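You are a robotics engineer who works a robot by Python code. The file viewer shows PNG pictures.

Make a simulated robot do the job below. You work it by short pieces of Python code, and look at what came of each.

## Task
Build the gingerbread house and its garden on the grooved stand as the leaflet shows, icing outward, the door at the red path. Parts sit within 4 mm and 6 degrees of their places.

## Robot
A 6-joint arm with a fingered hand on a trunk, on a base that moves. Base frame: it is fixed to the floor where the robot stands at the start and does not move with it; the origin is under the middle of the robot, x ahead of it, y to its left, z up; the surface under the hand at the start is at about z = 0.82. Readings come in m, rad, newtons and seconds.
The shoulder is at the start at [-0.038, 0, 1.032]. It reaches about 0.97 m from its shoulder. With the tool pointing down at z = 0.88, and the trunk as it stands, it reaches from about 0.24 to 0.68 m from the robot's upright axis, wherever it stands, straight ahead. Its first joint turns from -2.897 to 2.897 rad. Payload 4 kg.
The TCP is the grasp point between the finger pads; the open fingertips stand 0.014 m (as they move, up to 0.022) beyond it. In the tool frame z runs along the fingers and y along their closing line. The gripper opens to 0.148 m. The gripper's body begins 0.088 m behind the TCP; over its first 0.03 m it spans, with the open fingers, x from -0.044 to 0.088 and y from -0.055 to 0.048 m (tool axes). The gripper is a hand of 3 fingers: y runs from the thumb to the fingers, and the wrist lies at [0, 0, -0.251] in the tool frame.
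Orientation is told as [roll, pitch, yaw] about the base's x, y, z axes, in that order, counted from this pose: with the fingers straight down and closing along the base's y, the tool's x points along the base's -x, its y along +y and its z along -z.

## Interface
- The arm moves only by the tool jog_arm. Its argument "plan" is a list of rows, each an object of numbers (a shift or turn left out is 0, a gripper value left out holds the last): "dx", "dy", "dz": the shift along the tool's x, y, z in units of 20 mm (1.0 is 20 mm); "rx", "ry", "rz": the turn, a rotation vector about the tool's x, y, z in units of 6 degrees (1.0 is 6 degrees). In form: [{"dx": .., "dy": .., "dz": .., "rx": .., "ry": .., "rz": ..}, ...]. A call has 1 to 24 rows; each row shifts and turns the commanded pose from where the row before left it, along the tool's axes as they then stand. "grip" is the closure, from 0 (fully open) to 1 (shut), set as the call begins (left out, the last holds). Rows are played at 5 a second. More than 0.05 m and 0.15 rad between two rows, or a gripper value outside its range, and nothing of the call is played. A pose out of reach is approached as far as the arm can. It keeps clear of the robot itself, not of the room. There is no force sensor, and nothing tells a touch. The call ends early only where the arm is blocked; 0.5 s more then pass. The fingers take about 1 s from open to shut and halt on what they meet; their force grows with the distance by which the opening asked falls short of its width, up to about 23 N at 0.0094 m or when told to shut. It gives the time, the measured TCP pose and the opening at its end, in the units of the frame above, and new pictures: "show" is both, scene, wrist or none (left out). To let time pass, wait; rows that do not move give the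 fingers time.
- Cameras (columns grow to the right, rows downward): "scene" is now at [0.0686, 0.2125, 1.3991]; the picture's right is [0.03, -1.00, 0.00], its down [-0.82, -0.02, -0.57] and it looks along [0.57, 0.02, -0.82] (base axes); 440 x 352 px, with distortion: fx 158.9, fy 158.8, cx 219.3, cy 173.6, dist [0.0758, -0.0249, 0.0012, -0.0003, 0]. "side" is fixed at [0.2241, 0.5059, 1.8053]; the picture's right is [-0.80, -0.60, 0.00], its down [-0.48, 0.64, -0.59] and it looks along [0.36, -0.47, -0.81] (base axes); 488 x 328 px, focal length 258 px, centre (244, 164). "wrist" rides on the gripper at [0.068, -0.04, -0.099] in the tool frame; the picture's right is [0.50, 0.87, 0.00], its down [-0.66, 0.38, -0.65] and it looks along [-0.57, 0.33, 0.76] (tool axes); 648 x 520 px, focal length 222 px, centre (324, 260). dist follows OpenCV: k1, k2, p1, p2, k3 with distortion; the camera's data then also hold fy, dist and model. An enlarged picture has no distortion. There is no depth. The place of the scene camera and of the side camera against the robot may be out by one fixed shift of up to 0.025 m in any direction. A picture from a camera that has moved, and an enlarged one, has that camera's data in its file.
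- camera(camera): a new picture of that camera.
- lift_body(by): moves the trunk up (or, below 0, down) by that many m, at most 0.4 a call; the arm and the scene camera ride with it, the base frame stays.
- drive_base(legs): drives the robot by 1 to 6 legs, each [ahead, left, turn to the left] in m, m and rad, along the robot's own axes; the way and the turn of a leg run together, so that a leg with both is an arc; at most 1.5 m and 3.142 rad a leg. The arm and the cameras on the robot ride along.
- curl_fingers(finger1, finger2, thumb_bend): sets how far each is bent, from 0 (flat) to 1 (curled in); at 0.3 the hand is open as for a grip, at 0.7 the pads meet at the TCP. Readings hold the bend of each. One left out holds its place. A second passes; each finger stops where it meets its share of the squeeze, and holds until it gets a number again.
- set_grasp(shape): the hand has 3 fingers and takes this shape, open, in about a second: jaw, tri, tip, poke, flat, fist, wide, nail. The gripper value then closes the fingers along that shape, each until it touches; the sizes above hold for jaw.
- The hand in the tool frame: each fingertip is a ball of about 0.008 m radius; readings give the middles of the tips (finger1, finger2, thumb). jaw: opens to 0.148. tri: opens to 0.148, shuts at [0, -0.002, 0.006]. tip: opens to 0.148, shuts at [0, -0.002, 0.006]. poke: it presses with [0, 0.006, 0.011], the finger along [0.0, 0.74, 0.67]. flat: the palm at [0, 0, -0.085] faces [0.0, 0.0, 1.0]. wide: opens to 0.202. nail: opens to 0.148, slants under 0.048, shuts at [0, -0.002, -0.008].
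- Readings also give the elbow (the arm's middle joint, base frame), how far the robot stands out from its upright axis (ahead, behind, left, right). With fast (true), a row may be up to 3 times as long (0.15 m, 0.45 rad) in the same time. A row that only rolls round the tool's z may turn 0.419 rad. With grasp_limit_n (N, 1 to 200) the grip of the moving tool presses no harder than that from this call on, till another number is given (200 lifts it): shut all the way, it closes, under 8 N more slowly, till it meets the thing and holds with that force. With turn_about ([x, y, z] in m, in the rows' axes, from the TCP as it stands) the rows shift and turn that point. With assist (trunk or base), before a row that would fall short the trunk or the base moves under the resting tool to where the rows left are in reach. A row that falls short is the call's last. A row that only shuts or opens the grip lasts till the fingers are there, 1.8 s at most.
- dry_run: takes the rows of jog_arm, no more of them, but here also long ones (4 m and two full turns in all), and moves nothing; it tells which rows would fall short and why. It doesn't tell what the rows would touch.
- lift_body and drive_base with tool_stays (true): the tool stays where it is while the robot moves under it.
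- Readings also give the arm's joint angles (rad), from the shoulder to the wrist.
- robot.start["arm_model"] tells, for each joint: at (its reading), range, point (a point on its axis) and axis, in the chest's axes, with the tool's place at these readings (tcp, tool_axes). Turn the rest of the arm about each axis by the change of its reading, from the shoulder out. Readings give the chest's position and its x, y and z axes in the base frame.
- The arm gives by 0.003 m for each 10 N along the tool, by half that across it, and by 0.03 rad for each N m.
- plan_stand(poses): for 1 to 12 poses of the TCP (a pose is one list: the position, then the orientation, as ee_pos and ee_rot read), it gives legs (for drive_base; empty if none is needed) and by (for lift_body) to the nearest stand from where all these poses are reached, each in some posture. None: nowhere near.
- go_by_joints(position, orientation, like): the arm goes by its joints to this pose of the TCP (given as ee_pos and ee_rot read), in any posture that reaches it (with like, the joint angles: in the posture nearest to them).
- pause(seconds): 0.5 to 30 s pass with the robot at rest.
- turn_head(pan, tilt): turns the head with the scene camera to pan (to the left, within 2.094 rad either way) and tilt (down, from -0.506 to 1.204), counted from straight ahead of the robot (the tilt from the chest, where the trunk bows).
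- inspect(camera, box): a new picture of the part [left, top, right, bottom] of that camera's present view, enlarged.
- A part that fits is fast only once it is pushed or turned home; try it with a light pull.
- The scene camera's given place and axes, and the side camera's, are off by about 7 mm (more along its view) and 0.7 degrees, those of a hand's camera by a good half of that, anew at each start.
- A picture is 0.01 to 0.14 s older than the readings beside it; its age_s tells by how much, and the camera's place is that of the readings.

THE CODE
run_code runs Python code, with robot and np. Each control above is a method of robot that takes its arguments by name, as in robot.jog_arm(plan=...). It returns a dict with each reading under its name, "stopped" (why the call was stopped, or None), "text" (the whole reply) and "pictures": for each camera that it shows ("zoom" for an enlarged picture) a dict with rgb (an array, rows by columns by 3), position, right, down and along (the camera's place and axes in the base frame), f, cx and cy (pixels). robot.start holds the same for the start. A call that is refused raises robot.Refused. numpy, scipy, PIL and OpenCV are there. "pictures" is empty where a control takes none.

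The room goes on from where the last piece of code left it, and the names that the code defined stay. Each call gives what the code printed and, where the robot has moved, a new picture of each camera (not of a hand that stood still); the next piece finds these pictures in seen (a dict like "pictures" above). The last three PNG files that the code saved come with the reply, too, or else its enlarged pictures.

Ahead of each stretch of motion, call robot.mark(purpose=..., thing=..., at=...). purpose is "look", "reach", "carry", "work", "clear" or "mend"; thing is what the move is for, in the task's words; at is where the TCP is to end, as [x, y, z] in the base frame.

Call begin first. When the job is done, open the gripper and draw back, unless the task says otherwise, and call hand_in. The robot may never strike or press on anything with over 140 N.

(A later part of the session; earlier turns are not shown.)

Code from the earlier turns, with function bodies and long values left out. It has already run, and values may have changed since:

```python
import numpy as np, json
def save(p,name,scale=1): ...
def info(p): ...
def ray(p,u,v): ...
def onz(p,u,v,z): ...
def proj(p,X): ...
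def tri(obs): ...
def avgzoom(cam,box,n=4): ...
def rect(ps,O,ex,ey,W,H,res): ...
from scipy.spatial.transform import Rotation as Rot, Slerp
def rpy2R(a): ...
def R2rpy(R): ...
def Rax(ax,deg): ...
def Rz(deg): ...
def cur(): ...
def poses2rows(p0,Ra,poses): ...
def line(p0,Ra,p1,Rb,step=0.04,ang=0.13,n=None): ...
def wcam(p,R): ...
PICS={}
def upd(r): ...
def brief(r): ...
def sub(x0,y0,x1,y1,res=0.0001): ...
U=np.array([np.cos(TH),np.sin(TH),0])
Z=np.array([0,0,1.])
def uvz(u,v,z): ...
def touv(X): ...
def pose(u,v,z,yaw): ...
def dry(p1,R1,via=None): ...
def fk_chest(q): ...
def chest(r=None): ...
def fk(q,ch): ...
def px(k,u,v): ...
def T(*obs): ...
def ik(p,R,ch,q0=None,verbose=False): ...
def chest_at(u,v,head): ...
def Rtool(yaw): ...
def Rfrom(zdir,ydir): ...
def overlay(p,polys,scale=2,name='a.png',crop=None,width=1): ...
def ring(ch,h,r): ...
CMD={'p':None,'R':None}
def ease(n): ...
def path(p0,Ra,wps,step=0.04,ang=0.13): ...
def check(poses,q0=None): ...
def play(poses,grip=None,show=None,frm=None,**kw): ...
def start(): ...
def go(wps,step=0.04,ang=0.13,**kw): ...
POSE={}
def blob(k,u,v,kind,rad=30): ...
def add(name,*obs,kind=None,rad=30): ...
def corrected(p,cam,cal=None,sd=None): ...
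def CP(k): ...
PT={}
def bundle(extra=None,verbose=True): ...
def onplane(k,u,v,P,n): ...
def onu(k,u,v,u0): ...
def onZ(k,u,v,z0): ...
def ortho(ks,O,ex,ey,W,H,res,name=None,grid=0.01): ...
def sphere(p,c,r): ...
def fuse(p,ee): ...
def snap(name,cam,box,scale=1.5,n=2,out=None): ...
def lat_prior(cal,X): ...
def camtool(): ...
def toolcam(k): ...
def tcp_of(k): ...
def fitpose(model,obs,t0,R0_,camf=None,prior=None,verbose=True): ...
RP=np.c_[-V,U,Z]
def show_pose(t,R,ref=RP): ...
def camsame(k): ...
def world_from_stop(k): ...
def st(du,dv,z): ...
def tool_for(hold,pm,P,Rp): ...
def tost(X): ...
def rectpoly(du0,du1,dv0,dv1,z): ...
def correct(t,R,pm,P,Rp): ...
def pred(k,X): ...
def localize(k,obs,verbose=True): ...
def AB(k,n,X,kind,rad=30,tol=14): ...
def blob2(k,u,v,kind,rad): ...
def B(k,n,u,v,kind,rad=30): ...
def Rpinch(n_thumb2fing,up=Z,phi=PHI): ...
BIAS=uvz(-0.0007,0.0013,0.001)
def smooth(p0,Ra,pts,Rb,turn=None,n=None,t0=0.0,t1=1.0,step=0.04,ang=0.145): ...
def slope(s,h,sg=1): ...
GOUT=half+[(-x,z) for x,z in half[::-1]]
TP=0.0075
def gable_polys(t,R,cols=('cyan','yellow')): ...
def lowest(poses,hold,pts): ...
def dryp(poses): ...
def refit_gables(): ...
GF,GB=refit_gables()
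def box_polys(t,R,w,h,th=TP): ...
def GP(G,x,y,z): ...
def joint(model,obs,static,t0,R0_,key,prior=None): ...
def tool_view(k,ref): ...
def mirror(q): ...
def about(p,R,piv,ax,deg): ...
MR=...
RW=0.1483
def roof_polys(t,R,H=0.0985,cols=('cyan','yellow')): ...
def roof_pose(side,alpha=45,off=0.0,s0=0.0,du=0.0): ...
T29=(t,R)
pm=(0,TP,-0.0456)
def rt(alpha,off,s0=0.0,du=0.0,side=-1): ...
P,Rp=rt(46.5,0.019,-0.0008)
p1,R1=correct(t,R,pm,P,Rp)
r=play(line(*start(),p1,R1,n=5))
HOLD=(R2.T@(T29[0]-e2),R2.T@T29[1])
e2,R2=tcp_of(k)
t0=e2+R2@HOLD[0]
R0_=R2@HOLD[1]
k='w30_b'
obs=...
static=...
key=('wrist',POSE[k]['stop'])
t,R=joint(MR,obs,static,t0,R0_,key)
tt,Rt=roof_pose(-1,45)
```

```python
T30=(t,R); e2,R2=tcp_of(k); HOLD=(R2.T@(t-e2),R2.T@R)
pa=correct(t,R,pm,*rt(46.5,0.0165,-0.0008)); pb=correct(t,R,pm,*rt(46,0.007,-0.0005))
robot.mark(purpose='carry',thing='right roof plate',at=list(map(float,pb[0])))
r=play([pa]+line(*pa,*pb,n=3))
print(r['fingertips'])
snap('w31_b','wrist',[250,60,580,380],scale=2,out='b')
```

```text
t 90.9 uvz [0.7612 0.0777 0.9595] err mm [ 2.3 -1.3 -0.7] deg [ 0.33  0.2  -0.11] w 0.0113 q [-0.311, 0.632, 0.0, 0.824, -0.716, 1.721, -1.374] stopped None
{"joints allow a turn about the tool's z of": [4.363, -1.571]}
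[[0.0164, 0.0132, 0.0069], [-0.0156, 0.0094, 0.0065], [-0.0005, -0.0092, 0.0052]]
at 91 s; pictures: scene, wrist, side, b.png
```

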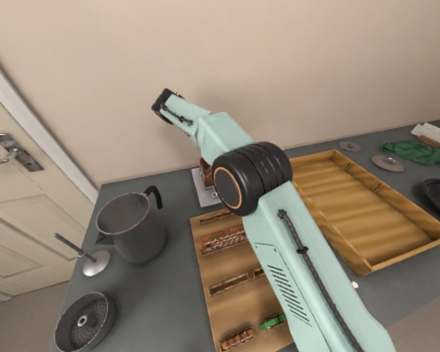

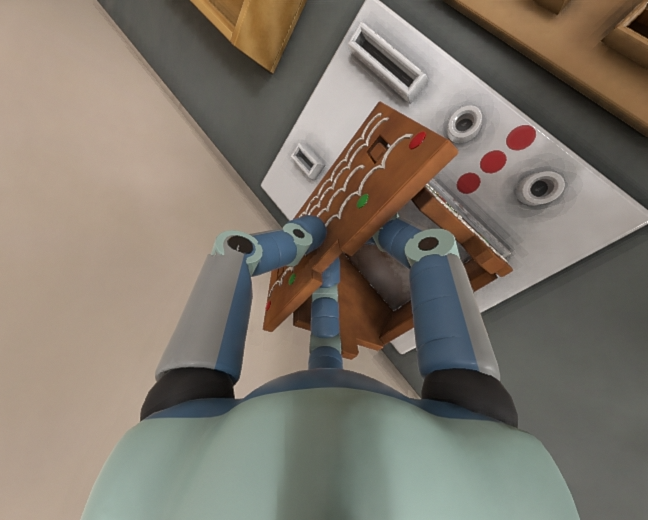

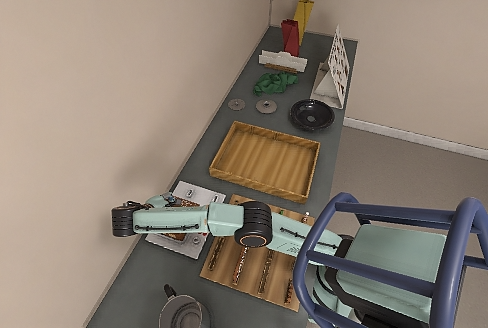

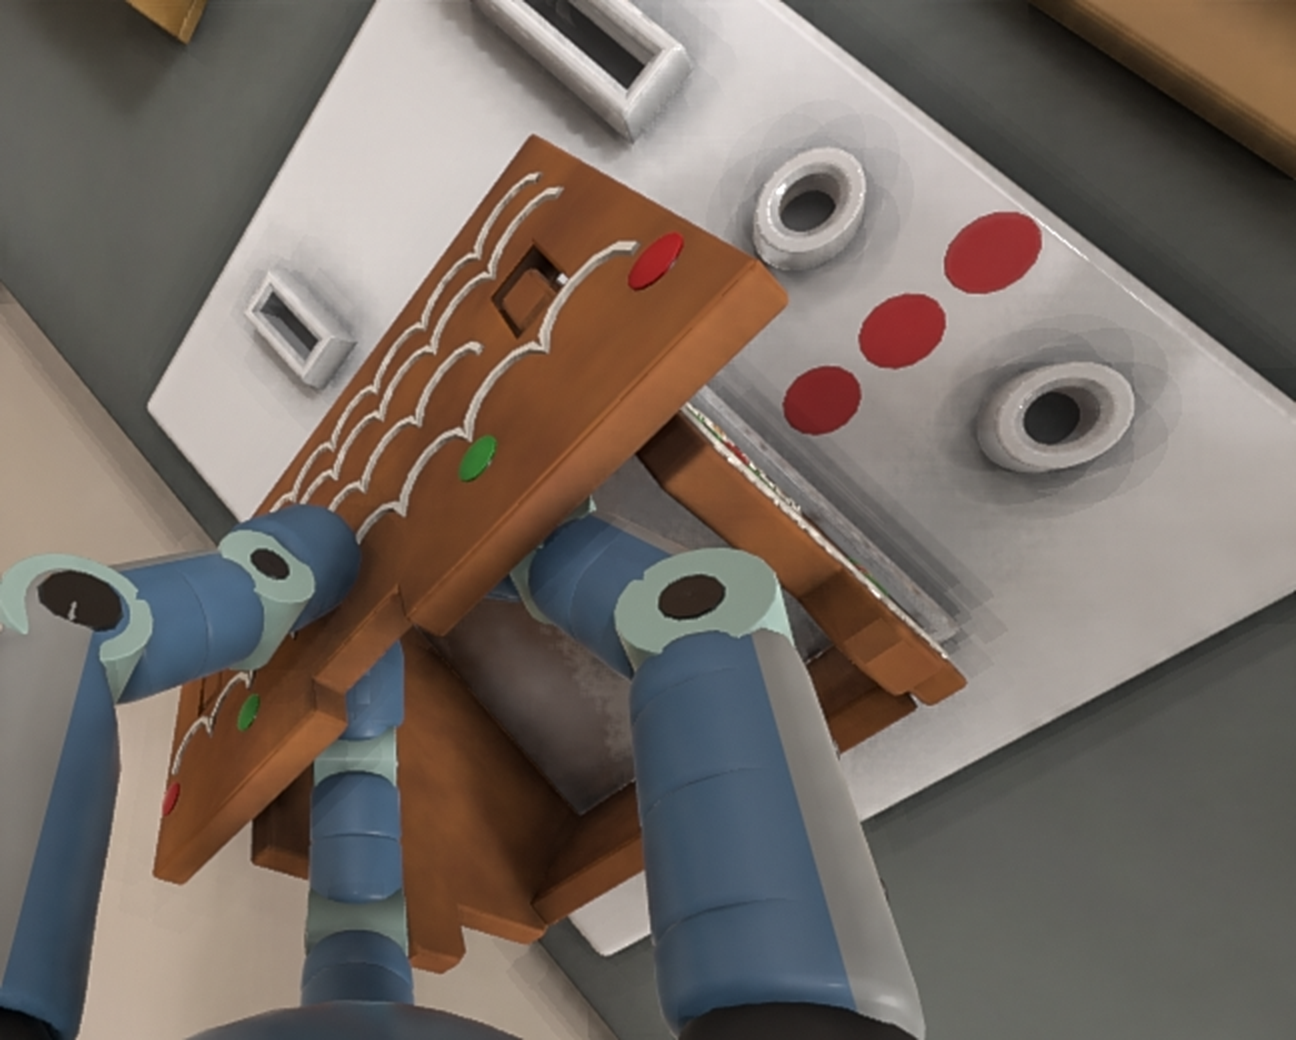

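```python
k='w31_b'; obs=[(k,)+o[1:] for o in obs]
static=[B(k,'red1',822,399,'red',60),B(k,'red2',902,330,'red',60),B(k,'red3',992,252,'red',60),(k,'sockR',812,200),(k,'sockL',1065,411),(k,'treeslot',289,328)]
e2,R2=tcp_of(k); t0=e2+R2@HOLD[0]; R0_=R2@HOLD[1]
t,R=joint(MR,obs,static,t0,R0_,('wrist',POSE[k]['stop']))
print('delta at pm in plate axes',Rt.T@(t+R@np.array(pm)-tt-Rt@np.array(pm)), np.degrees(Rot.from_matrix(Rt.T@R).as_rotvec()))
pb=correct(t,R,pm,*rt(45,0.0,0.0005))
print(touv(pb[0]-CMD['p']))
if np.linalg.norm(pb[0]-CMD['p'])<0.011:
    robot.mark(purpose='carry',thing='right roof plate',at=list(map(float,pb[0])))
    r=play(line(*start(),*pb,n=3))
    print(r['fingertips'])
    snap('w32_b','wrist',[250,60,580,380],scale=2,out='b')
```

```text
res [2.2 0.8 1.  1.2 0.8 2.1 1.5 0.4 0.7 0.9 1.4 0.8 0.3 0.9 0.2 0.2 0.3 0.1 0.1 1.2 1.2] stop [-0.6  2.6 -0.   0.9  0.3 -1.7]
delta at pm in plate axes [-0.0003 -0.0077  0.0001] [ 1.1419  0.2392 -0.012 ]
[ 0.0002  0.0056 -0.0062]
t 91.8 uvz [0.7614 0.083  0.9555] err mm [ 2.3 -1.6  1.5] deg [ 0.11  0.21 -0.33] w 0.0114 q [-0.325, 0.644, 0.0, 0.826, -0.737, 1.724, -1.353] stopped None
{"joints allow a turn about the tool's z of": [4.363, -1.571]}
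[[0.016, 0.0119, 0.0076], [-0.0162, 0.0072, 0.0074], [-0.0005, -0.0092, 0.0052]]
at 92 s; pictures: scene, wrist, side, b.png
```

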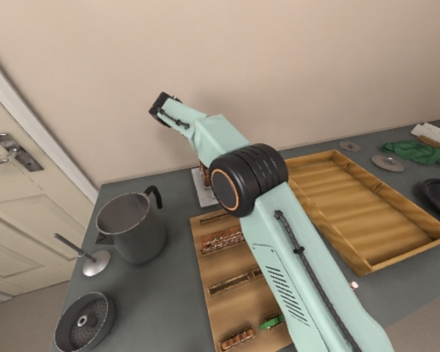

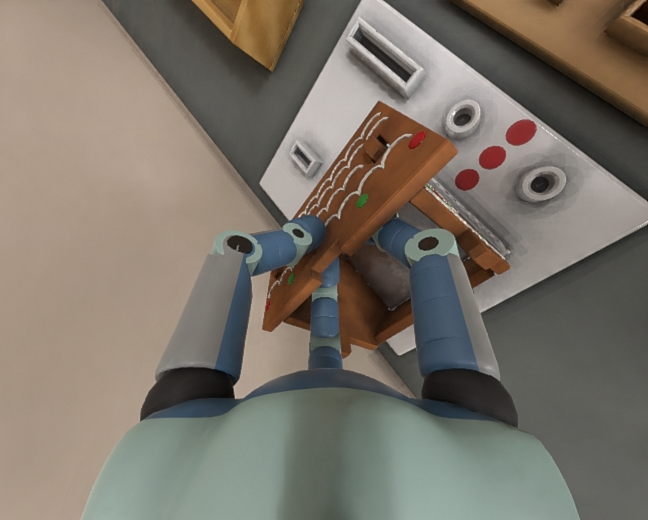

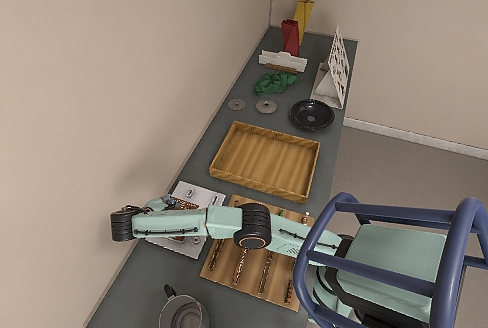

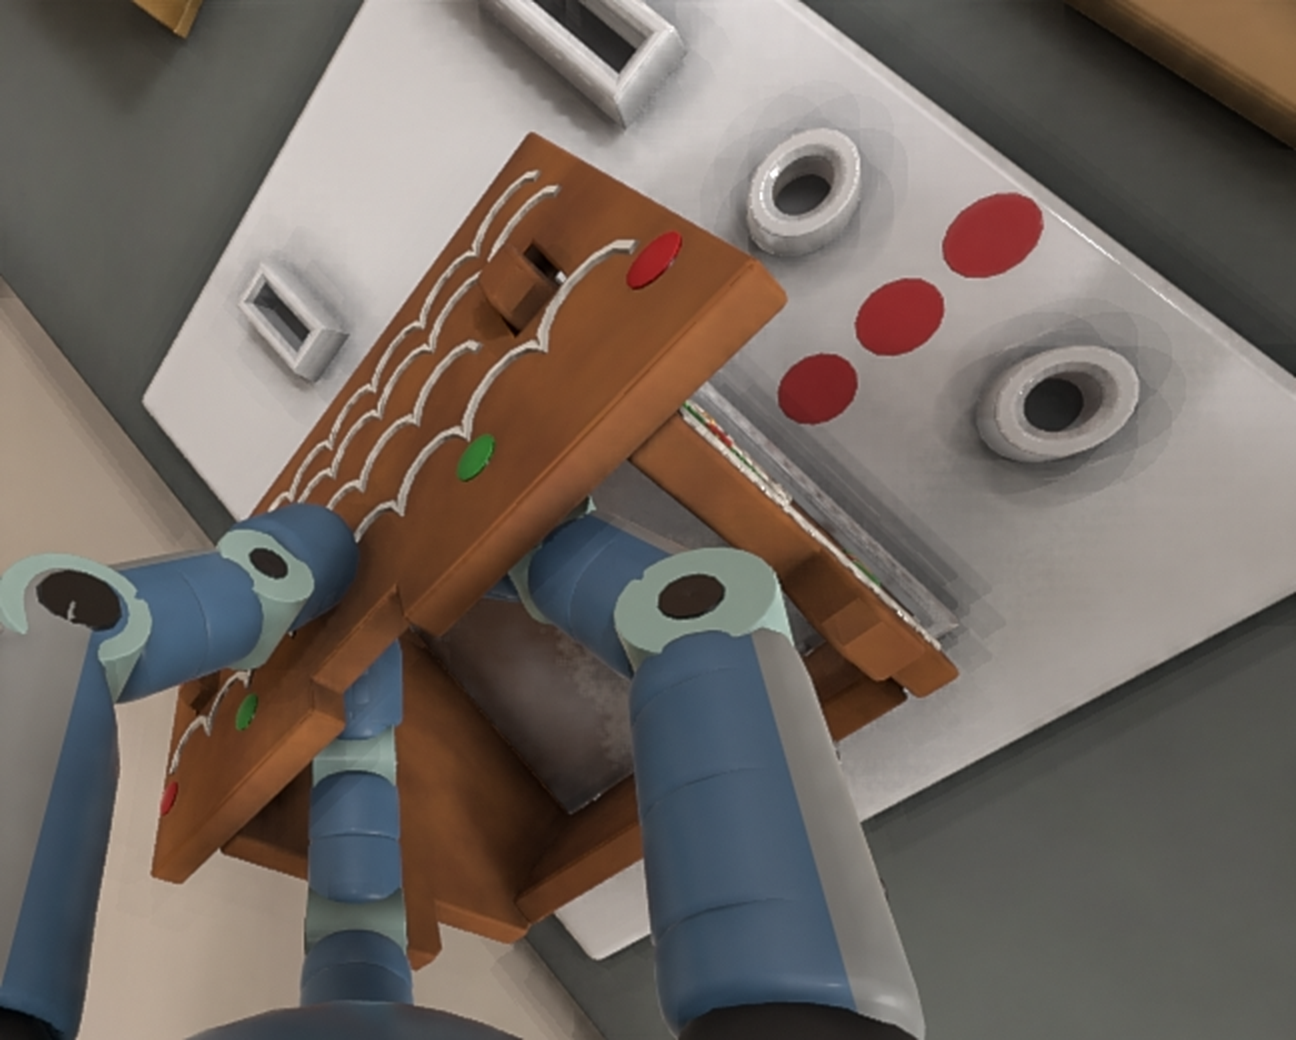

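```python
p0,R0c=start()
w=[(p0+R0c@np.array([0,0.001,0]),R0c),(p0+R0c@np.array([0,0.003,-0.002]),R0c),(p0+R0c@np.array([0,0.004,-0.012]),R0c),(p0+R0c@np.array([0,0.004,-0.028]),R0c),(p0+R0c@np.array([0,0.002,-0.05]),R0c)]
robot.mark(purpose='clear',thing='right roof plate',at=list(map(float,w[-1][0])))
r=play(w,grip=0.72)
print(r['fingertips'])
snap('w33_b','wrist',[200,40,580,380],scale=2,out='b')
```

```text
t 93.2 uvz [0.7623 0.1169 0.991 ] err mm [ 2.  -2.   0.5] deg [ 0.21  0.39 -0.11] w 0.0409 q [-0.382, 0.731, 0.0, 0.564, -0.764, 1.892, -1.433] stopped None
{"joints allow a turn about the tool's z of": [4.363, -1.571]}
[[0.0249, 0.0145, 0.0061], [-0.0247, 0.014, 0.0054], [0.0003, -0.0288, 0.0055]]
at 93 s; pictures: scene, wrist, side, b.png
```

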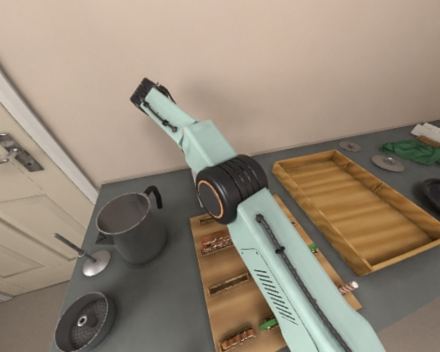

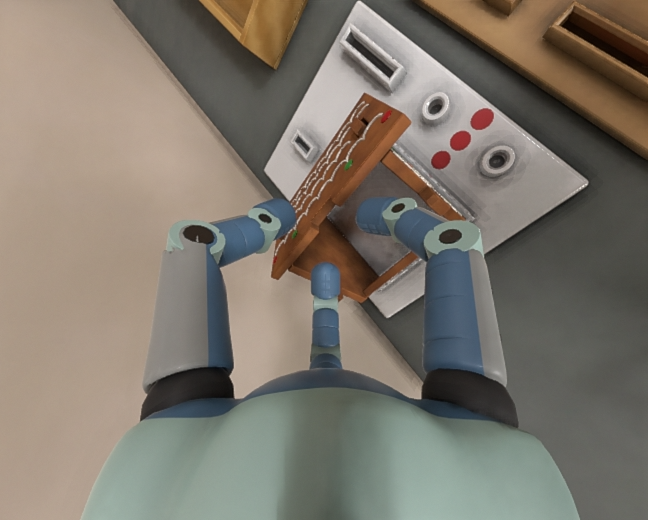

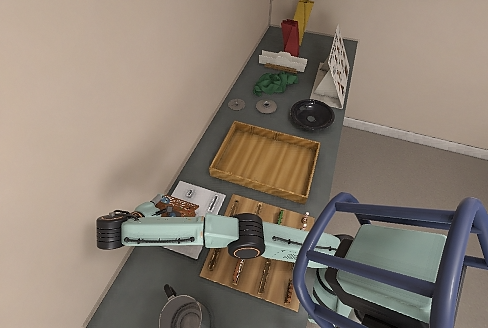

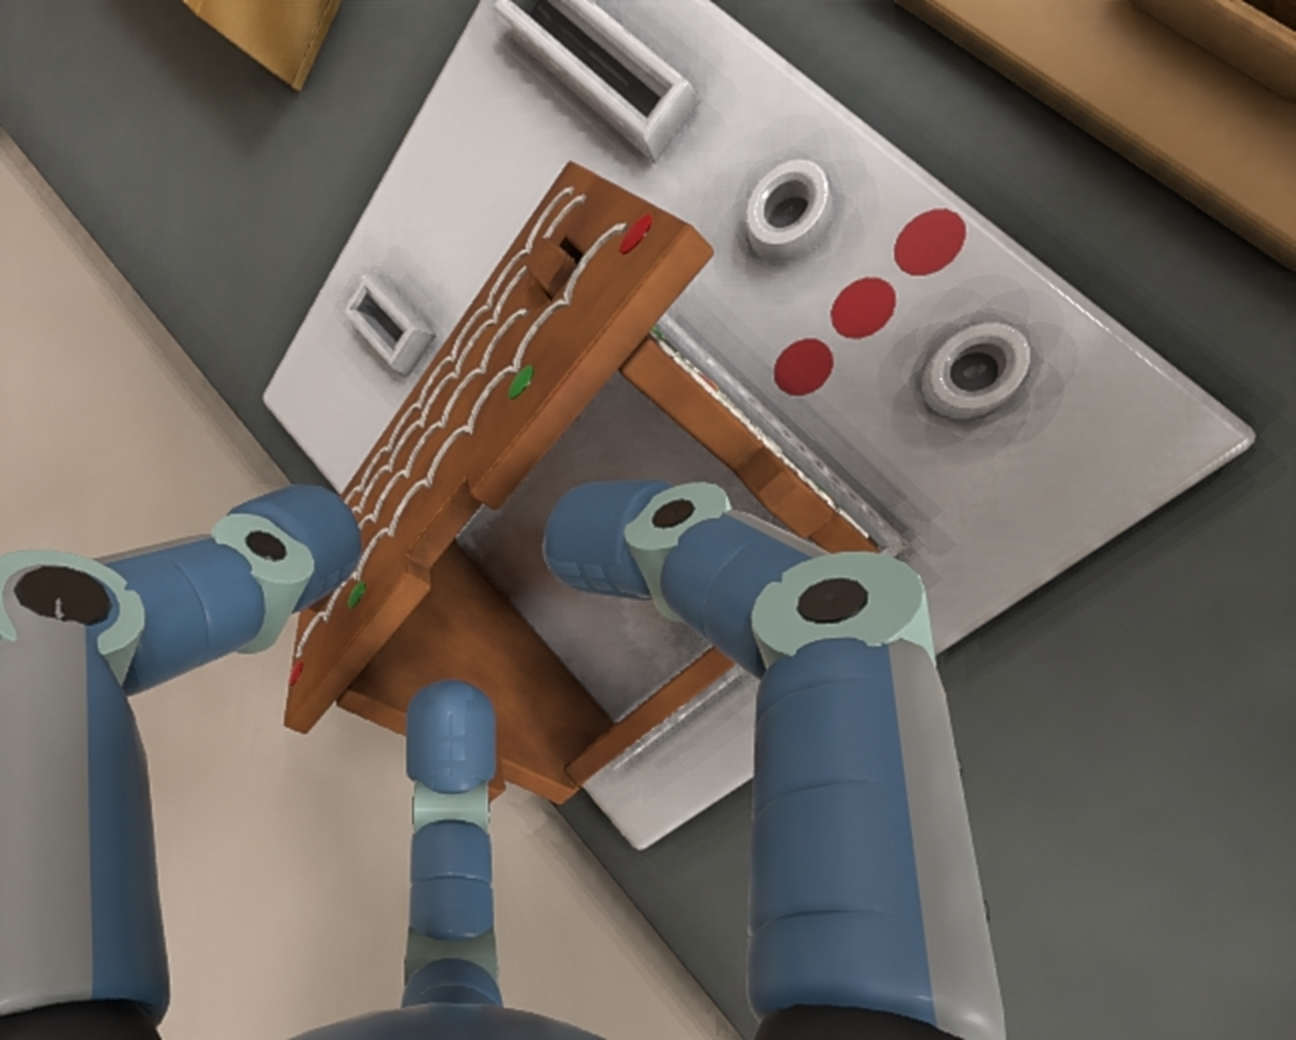

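```python
def onpl_tool(k,u,v,n,d):
    o,dd=ray(toolcam(k),*px(k,u,v)); n=np.array(n,float); return o+dd*(d-o@n)/(dd@n)
nf=np.array([0.5,-0.866,0]); rf=np.array([0.866,0.5,0])
for k,th,f1 in(('w33_b',[(265,545),(62,594)],[(672,513),(832,600)]),('w32_b',[(268,563),(79,599)],[(691,596)])):
    for w in(0.007,0.009):
        print(k,w,'thumb',[onpl_tool(k,*p,[1,0,0],w).round(4) for p in th],'f1 r,z',[(round(onpl_tool(k,*p,nf,w)@rf,4),round(onpl_tool(k,*p,nf,w)[2],4)) for p in f1])
def caps_poly(c,P,r):
    out=[]
    for X,rr in zip(P,r):
        X=np.array(X,float); d=X-c['position']; d/=np.linalg.norm(d); a=np.cross(d,[0,0,1]); a/=np.linalg.norm(a); b=np.cross(d,a)
        out.append(([X+rr*(a*np.cos(s)+b*np.sin(s)) for s in np.linspace(0,2*np.pi,30)],'yellow'))
    return out
k='w33_b'; c=toolcam(k)
overlay(c,caps_poly(c,[(0.0249,0.0145,0.0061),(-0.0247,0.014,0.0054),(0.0003,-0.0288,0.0055)],[.008]*3),scale=2,name='a.png')
```

```text
w33_b 0.007 thumb [array([ 0.007 , -0.0388, -0.006 ]), array([ 0.007 , -0.058 , -0.0338])] f1 r,z [(np.float64(0.0444), np.float64(-0.0009)), (np.float64(0.0556), np.float64(-0.0335))]
w33_b 0.009 thumb [array([ 0.009 , -0.0389, -0.0091]), array([ 0.009 , -0.0574, -0.036 ])] f1 r,z [(np.float64(0.0442), np.float64(-0.0041)), (np.float64(0.0551), np.float64(-0.0357))]
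w32_b 0.007 thumb [array([ 0.007 , -0.021 , -0.0058]), array([ 0.007 , -0.0438, -0.0305])] f1 r,z [(np.float64(0.048), np.float64(-0.0328))]
w32_b 0.009 thumb [array([ 0.009 , -0.0216, -0.0089]), array([ 0.009 , -0.0437, -0.0327])] f1 r,z [(np.float64(0.0477), np.float64(-0.035))]
at 93 s; pictures: a.png
```

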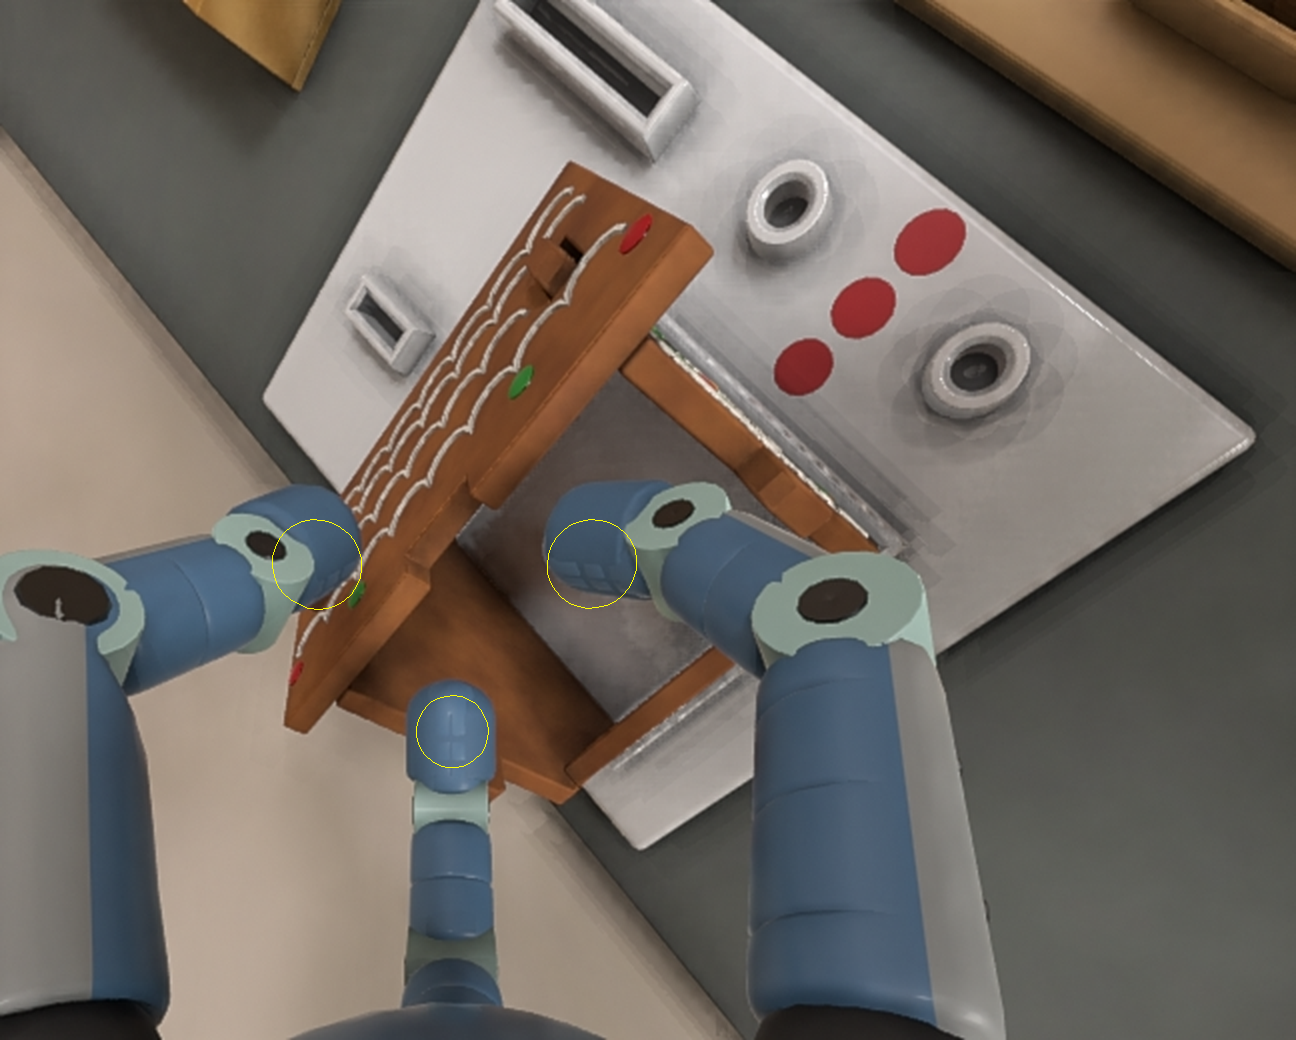

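```python
Rg=Rpinch(U,Z,7.0)
pre=uvz(0.4597+0.00375-0.002-0.004,0.1577,0.9238+0.028)+BIAS
p0,R0c=start()
w=Rot.from_matrix(Rg@R0c.T).as_rotvec(); print(touv(np.degrees(w)))
ps=smooth(p0,R0c,[uvz(0.72,0.13,1.03),uvz(0.47,0.158,1.03),pre],Rg,turn=-90,t0=0.03,t1=0.9)
print(len(ps),check(ps))
for p,Rr in ps: print(touv(p),[round(float((p+Rr@np.array(x))[2]),3) for x in([0.033,0.019,0.014],[-0.033,0.019,0.014],[0,-0.038,0.014])])
print(dryp(ps))
```

```text
[ 35.1414 -40.5693 -89.4193]
14 {'err': np.float64(0.0015), 'qmin': array([-0.44, -0.39,  0.  ,  0.51, -0.71,  1.05, -1.37]), 'qmax': array([-0.28,  0.73,  0.  ,  2.16, -0.06,  2.01,  0.49]), 'qend': array([-0.44, -0.39,  0.  ,  2.16, -0.17,  1.05,  0.49])}
[0.7455 0.1221 0.9998] [0.98, 0.974, 1.012]
[0.729  0.125  1.0056] [0.986, 0.981, 1.015]
[0.7088 0.1281 1.0103] [0.991, 0.986, 1.017]
[0.6857 0.1314 1.0137] [0.995, 0.991, 1.018]
[0.6604 0.1348 1.0158] [0.997, 0.994, 1.018]
[0.6338 0.1383 1.0166] [0.998, 0.996, 1.016]
[0.6065 0.1417 1.0159] [0.998, 0.996, 1.013]
[0.5794 0.1451 1.0137] [0.997, 0.995, 1.008]
[0.5531 0.1482 1.01  ] [0.994, 0.992, 1.002]
[0.5285 0.1511 1.0047] [0.99, 0.988, 0.994]
[0.5062 0.1536 0.9976] [0.984, 0.983, 0.985]
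[0.4872 0.1558 0.9889] [0.976, 0.975, 0.974]
[0.472  0.1574 0.9783] [0.966, 0.966, 0.961]
[0.4567 0.159  0.9528] [0.941, 0.941, 0.934]
every row is in reach
at 93 s; pictures: scene, wrist, side
```

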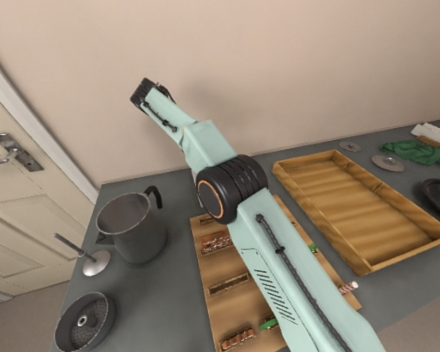

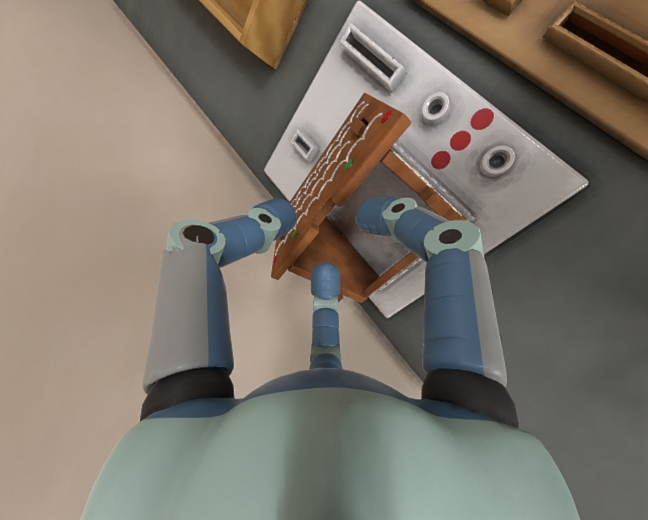

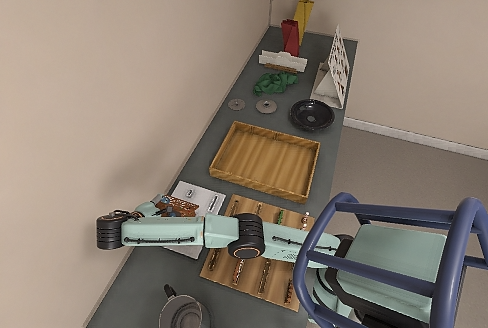

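```python
robot.mark(purpose='reach',thing='left roof plate',at=list(map(float,pre)))
r=play(ps,grip=0.6)
snap('w34_a','wrist',[0,0,648,520],scale=2,out=None)
snap('w34_b','wrist',[200,60,580,400],scale=2,out='b')
k='w34_b'
tL=uvz(0.4597,0.1577,0.9238)
overlay(CP(k),roof_polys(tL,RP),scale=2,name='a.png')
```

```text
t 96.5 uvz [0.4572 0.1573 0.9524] err mm [ 0.4 -1.7 -0.4] deg [-0.29  0.12 -0.02] w 0.0583 q [-0.429, -0.386, 0.0, 2.161, -0.166, 1.058, 0.483] stopped None
{"joints allow a turn about the tool's z of": [2.443, -3.491]}
at 96 s; pictures: scene, wrist, side, b.png, a.png
```

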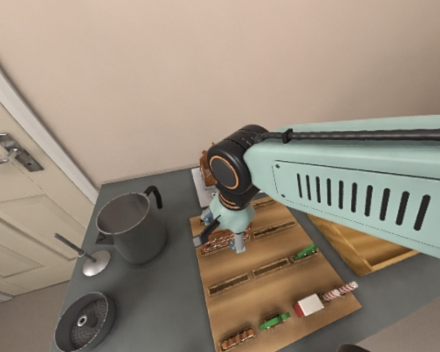

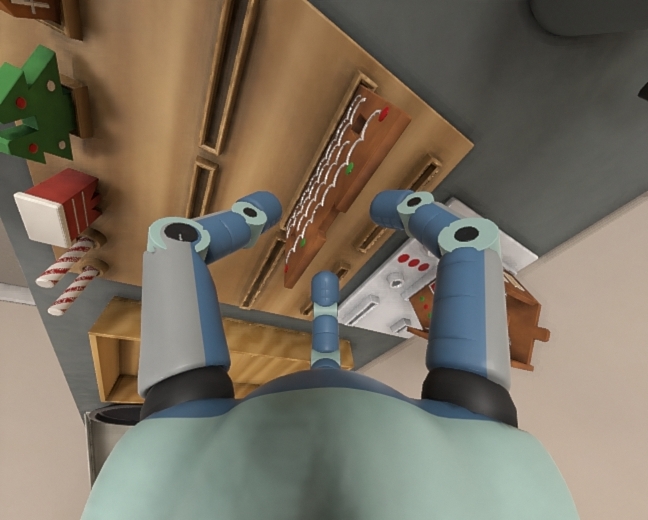

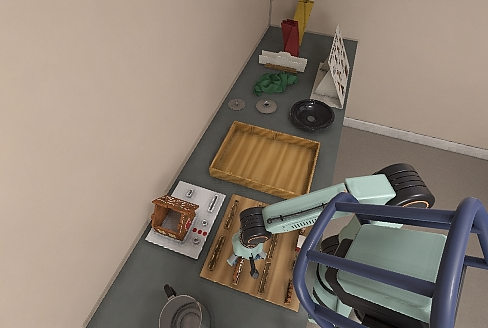

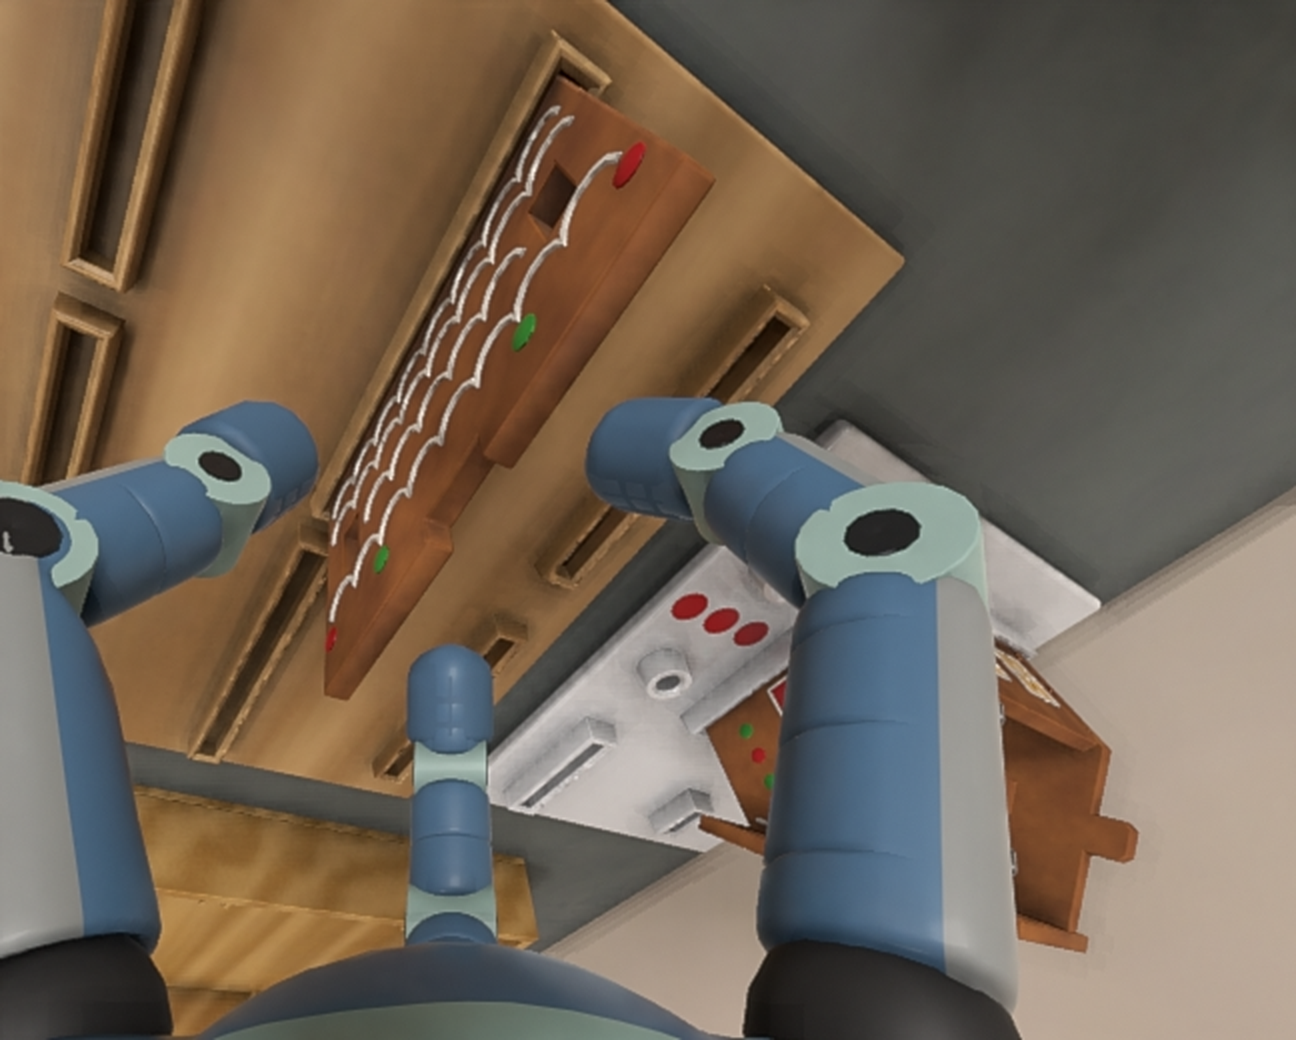

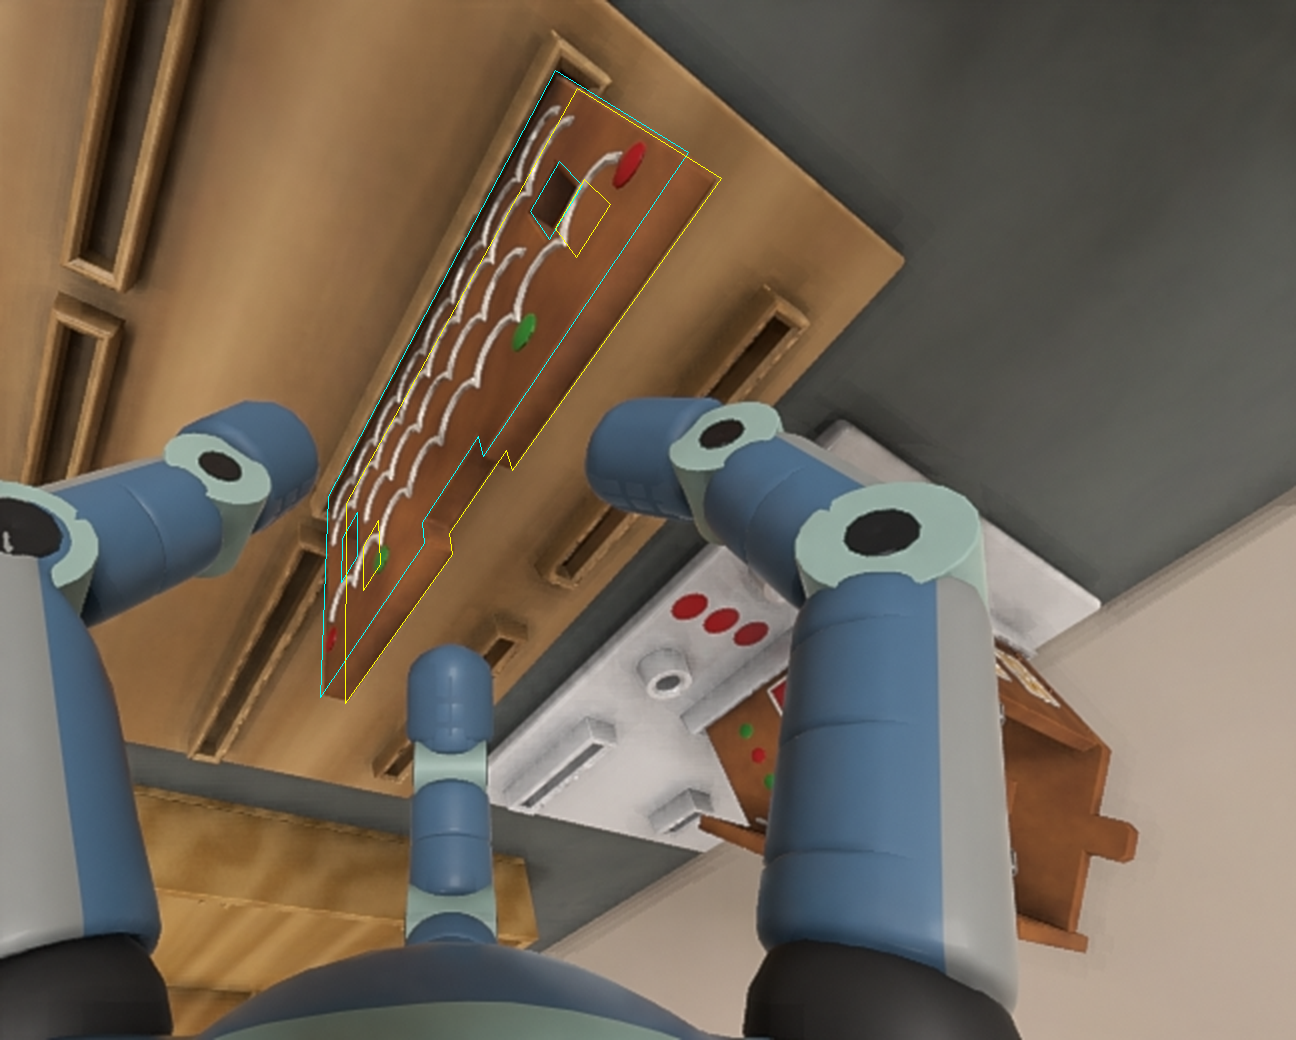

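```python
k='w34_b'
obs=[B(k,'redL',629,164,'red'),B(k,'gL',524,331,'green'),B(k,'gR',381,559,'green',15),(k,'redR',332,639),(k,'hLob',556,165),(k,'hLot',579,185),(k,'hLit',546,240),(k,'hLib',527,213),(k,(-RW/2,TP,0),715,180),(k,(-RW/2,0,0),684,155),(k,(RW/2,0,0),324,693),(k,(RW/2,TP,0),346,700),(k,(-0.0128,TP,0),512,468),(k,(0.0128,TP,0),453,550)]
t,R=fitpose(MR,obs,tL,RP); show_pose(t,R); TL=(t,R)
snap('w34_c','wrist',[0,20,160,180],scale=1.5,out='a')
snap('w34_d','wrist',[0,150,180,330],scale=1.5,out='b')
snap('c34_a','scene',[200,230,380,352],scale=2.5,out='c')
```

```text
res [1.9, 1.0, 0.9, 1.1, 0.8, 0.9, 0.6, 0.4, 0.6, 0.5, 0.8, 0.8, 0.6, 0.5]
sd [0.26 0.18 0.47 0.37 0.39 0.23]
uvz [0.4605 0.1573 0.9216] rot about u,v,z [-0.42  0.33  0.1 ]
at 96 s; pictures: a.png, b.png, c.png
```

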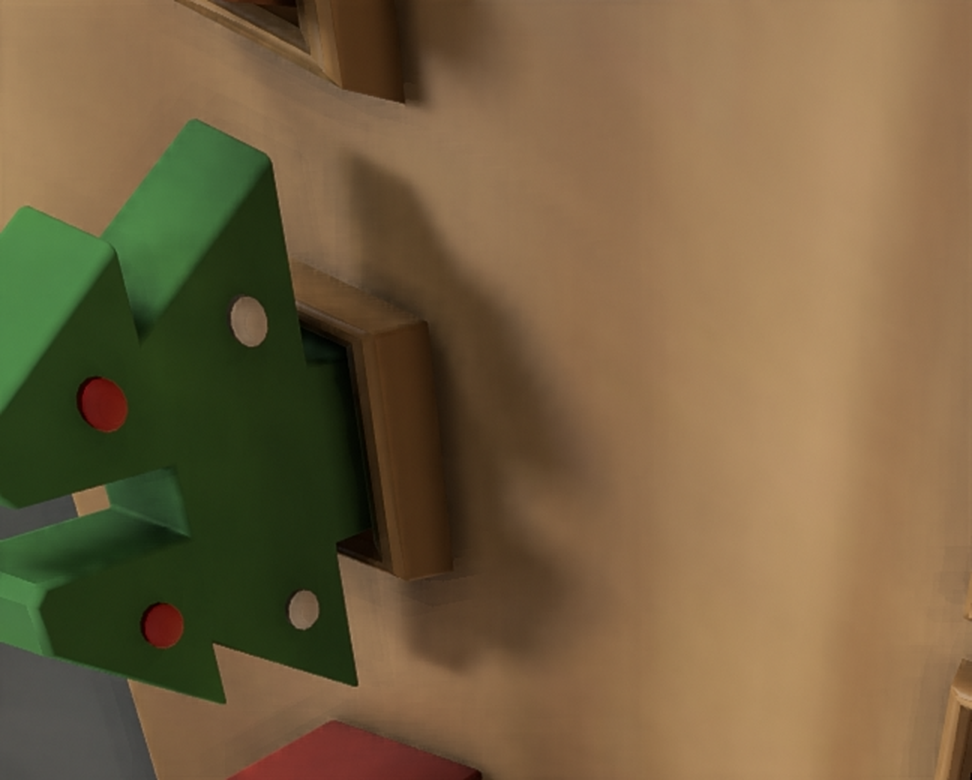

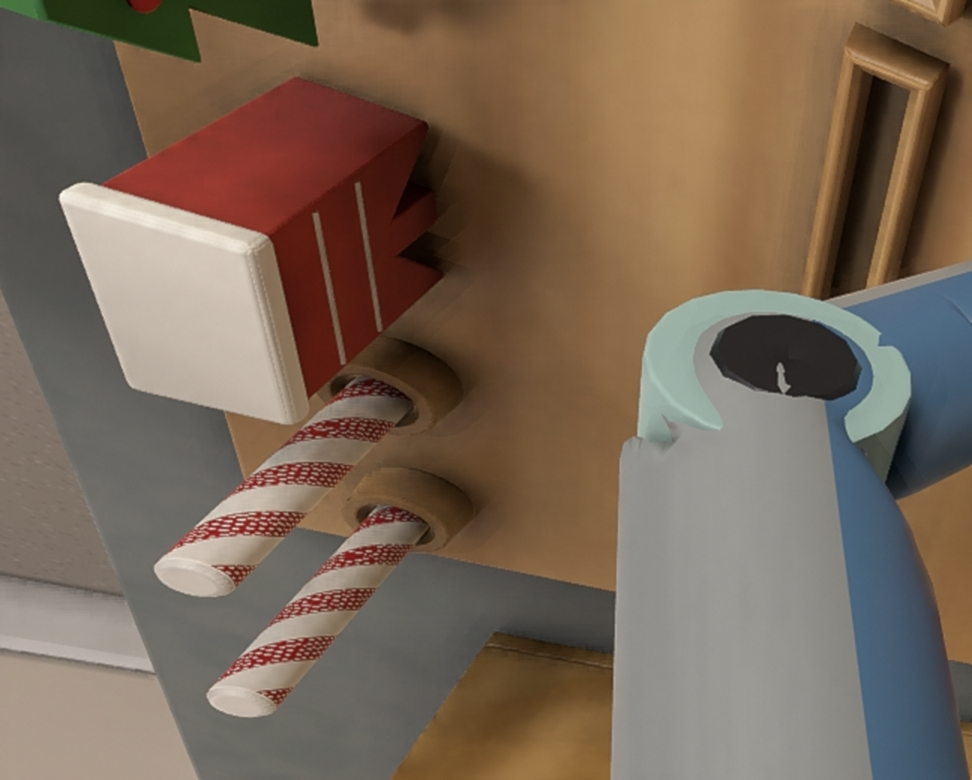

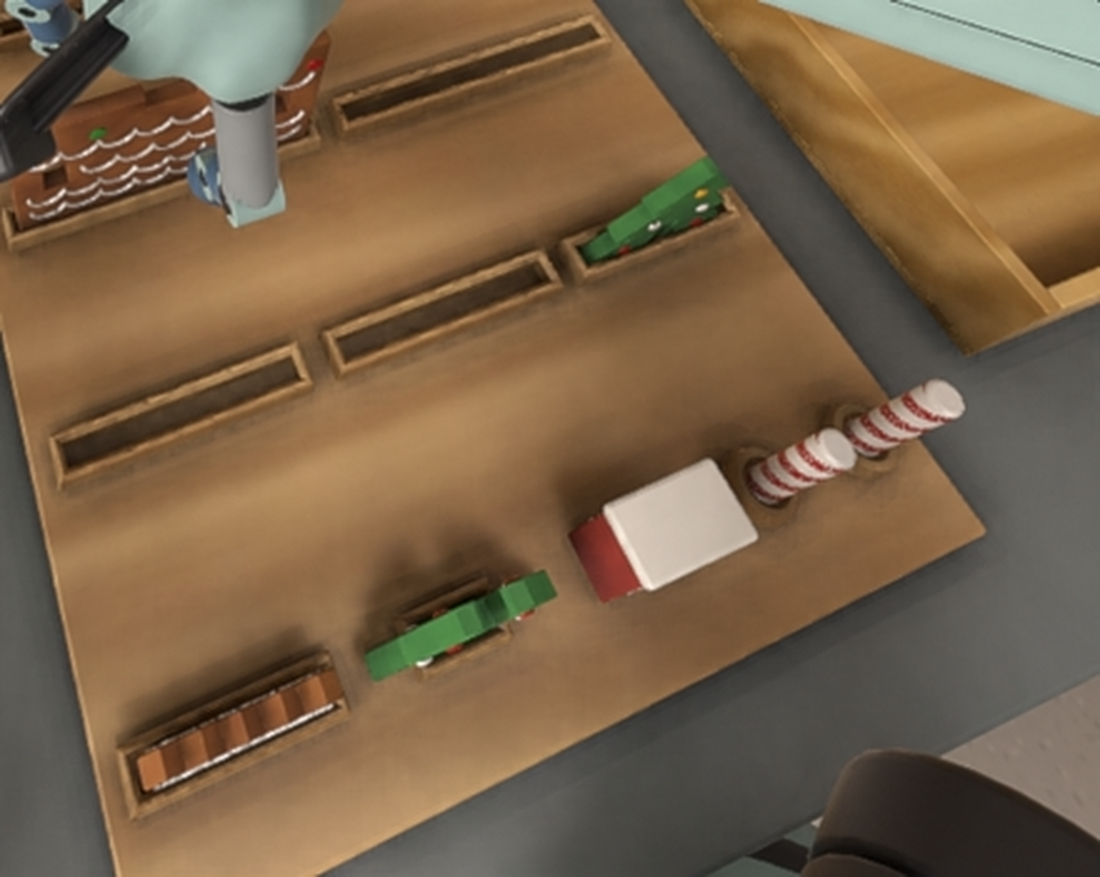

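```python
e2,R2=tcp_of('w34_b'); t,R=TL
# wanted: the plate's middle plane at tool y=+0.002, 18 mm under the ridge edge at tool z=0.006
X=t+R@np.array([0,TP/2,-0.018]); goal=X-Rg@np.array([0,0.002,0.006])
pg=CMD['p']+(goal-e2); print(touv(goal),touv(pg))
robot.mark(purpose='reach',thing='left roof plate',at=list(map(float,pg)))
p0,_=start()
mid=pg+np.array([0,0,0.012])
r=play([((p0+mid)/2,Rg),(mid,Rg),(pg+np.array([0,0,0.004]),Rg),(pg,Rg)])
snap('w35_b','wrist',[250,60,580,380],scale=2,out=None)
k='w35_b'; overlay(CP(k),roof_polys(*TL),scale=2,name='a.png')
```

```text
[0.4615 0.1571 0.9093] [0.4614 0.1589 0.9098]
t 97.7 uvz [0.4626 0.1589 0.9114] err mm [1.1 0.  1.6] deg [-0.23  0.12  0.09] w 0.0583 q [-0.41, -0.328, 0.0, 2.236, -0.171, 0.927, 0.485] stopped None
{"joints allow a turn about the tool's z of": [2.443, -3.491]}
at 98 s; pictures: scene, wrist, side, a.png
```

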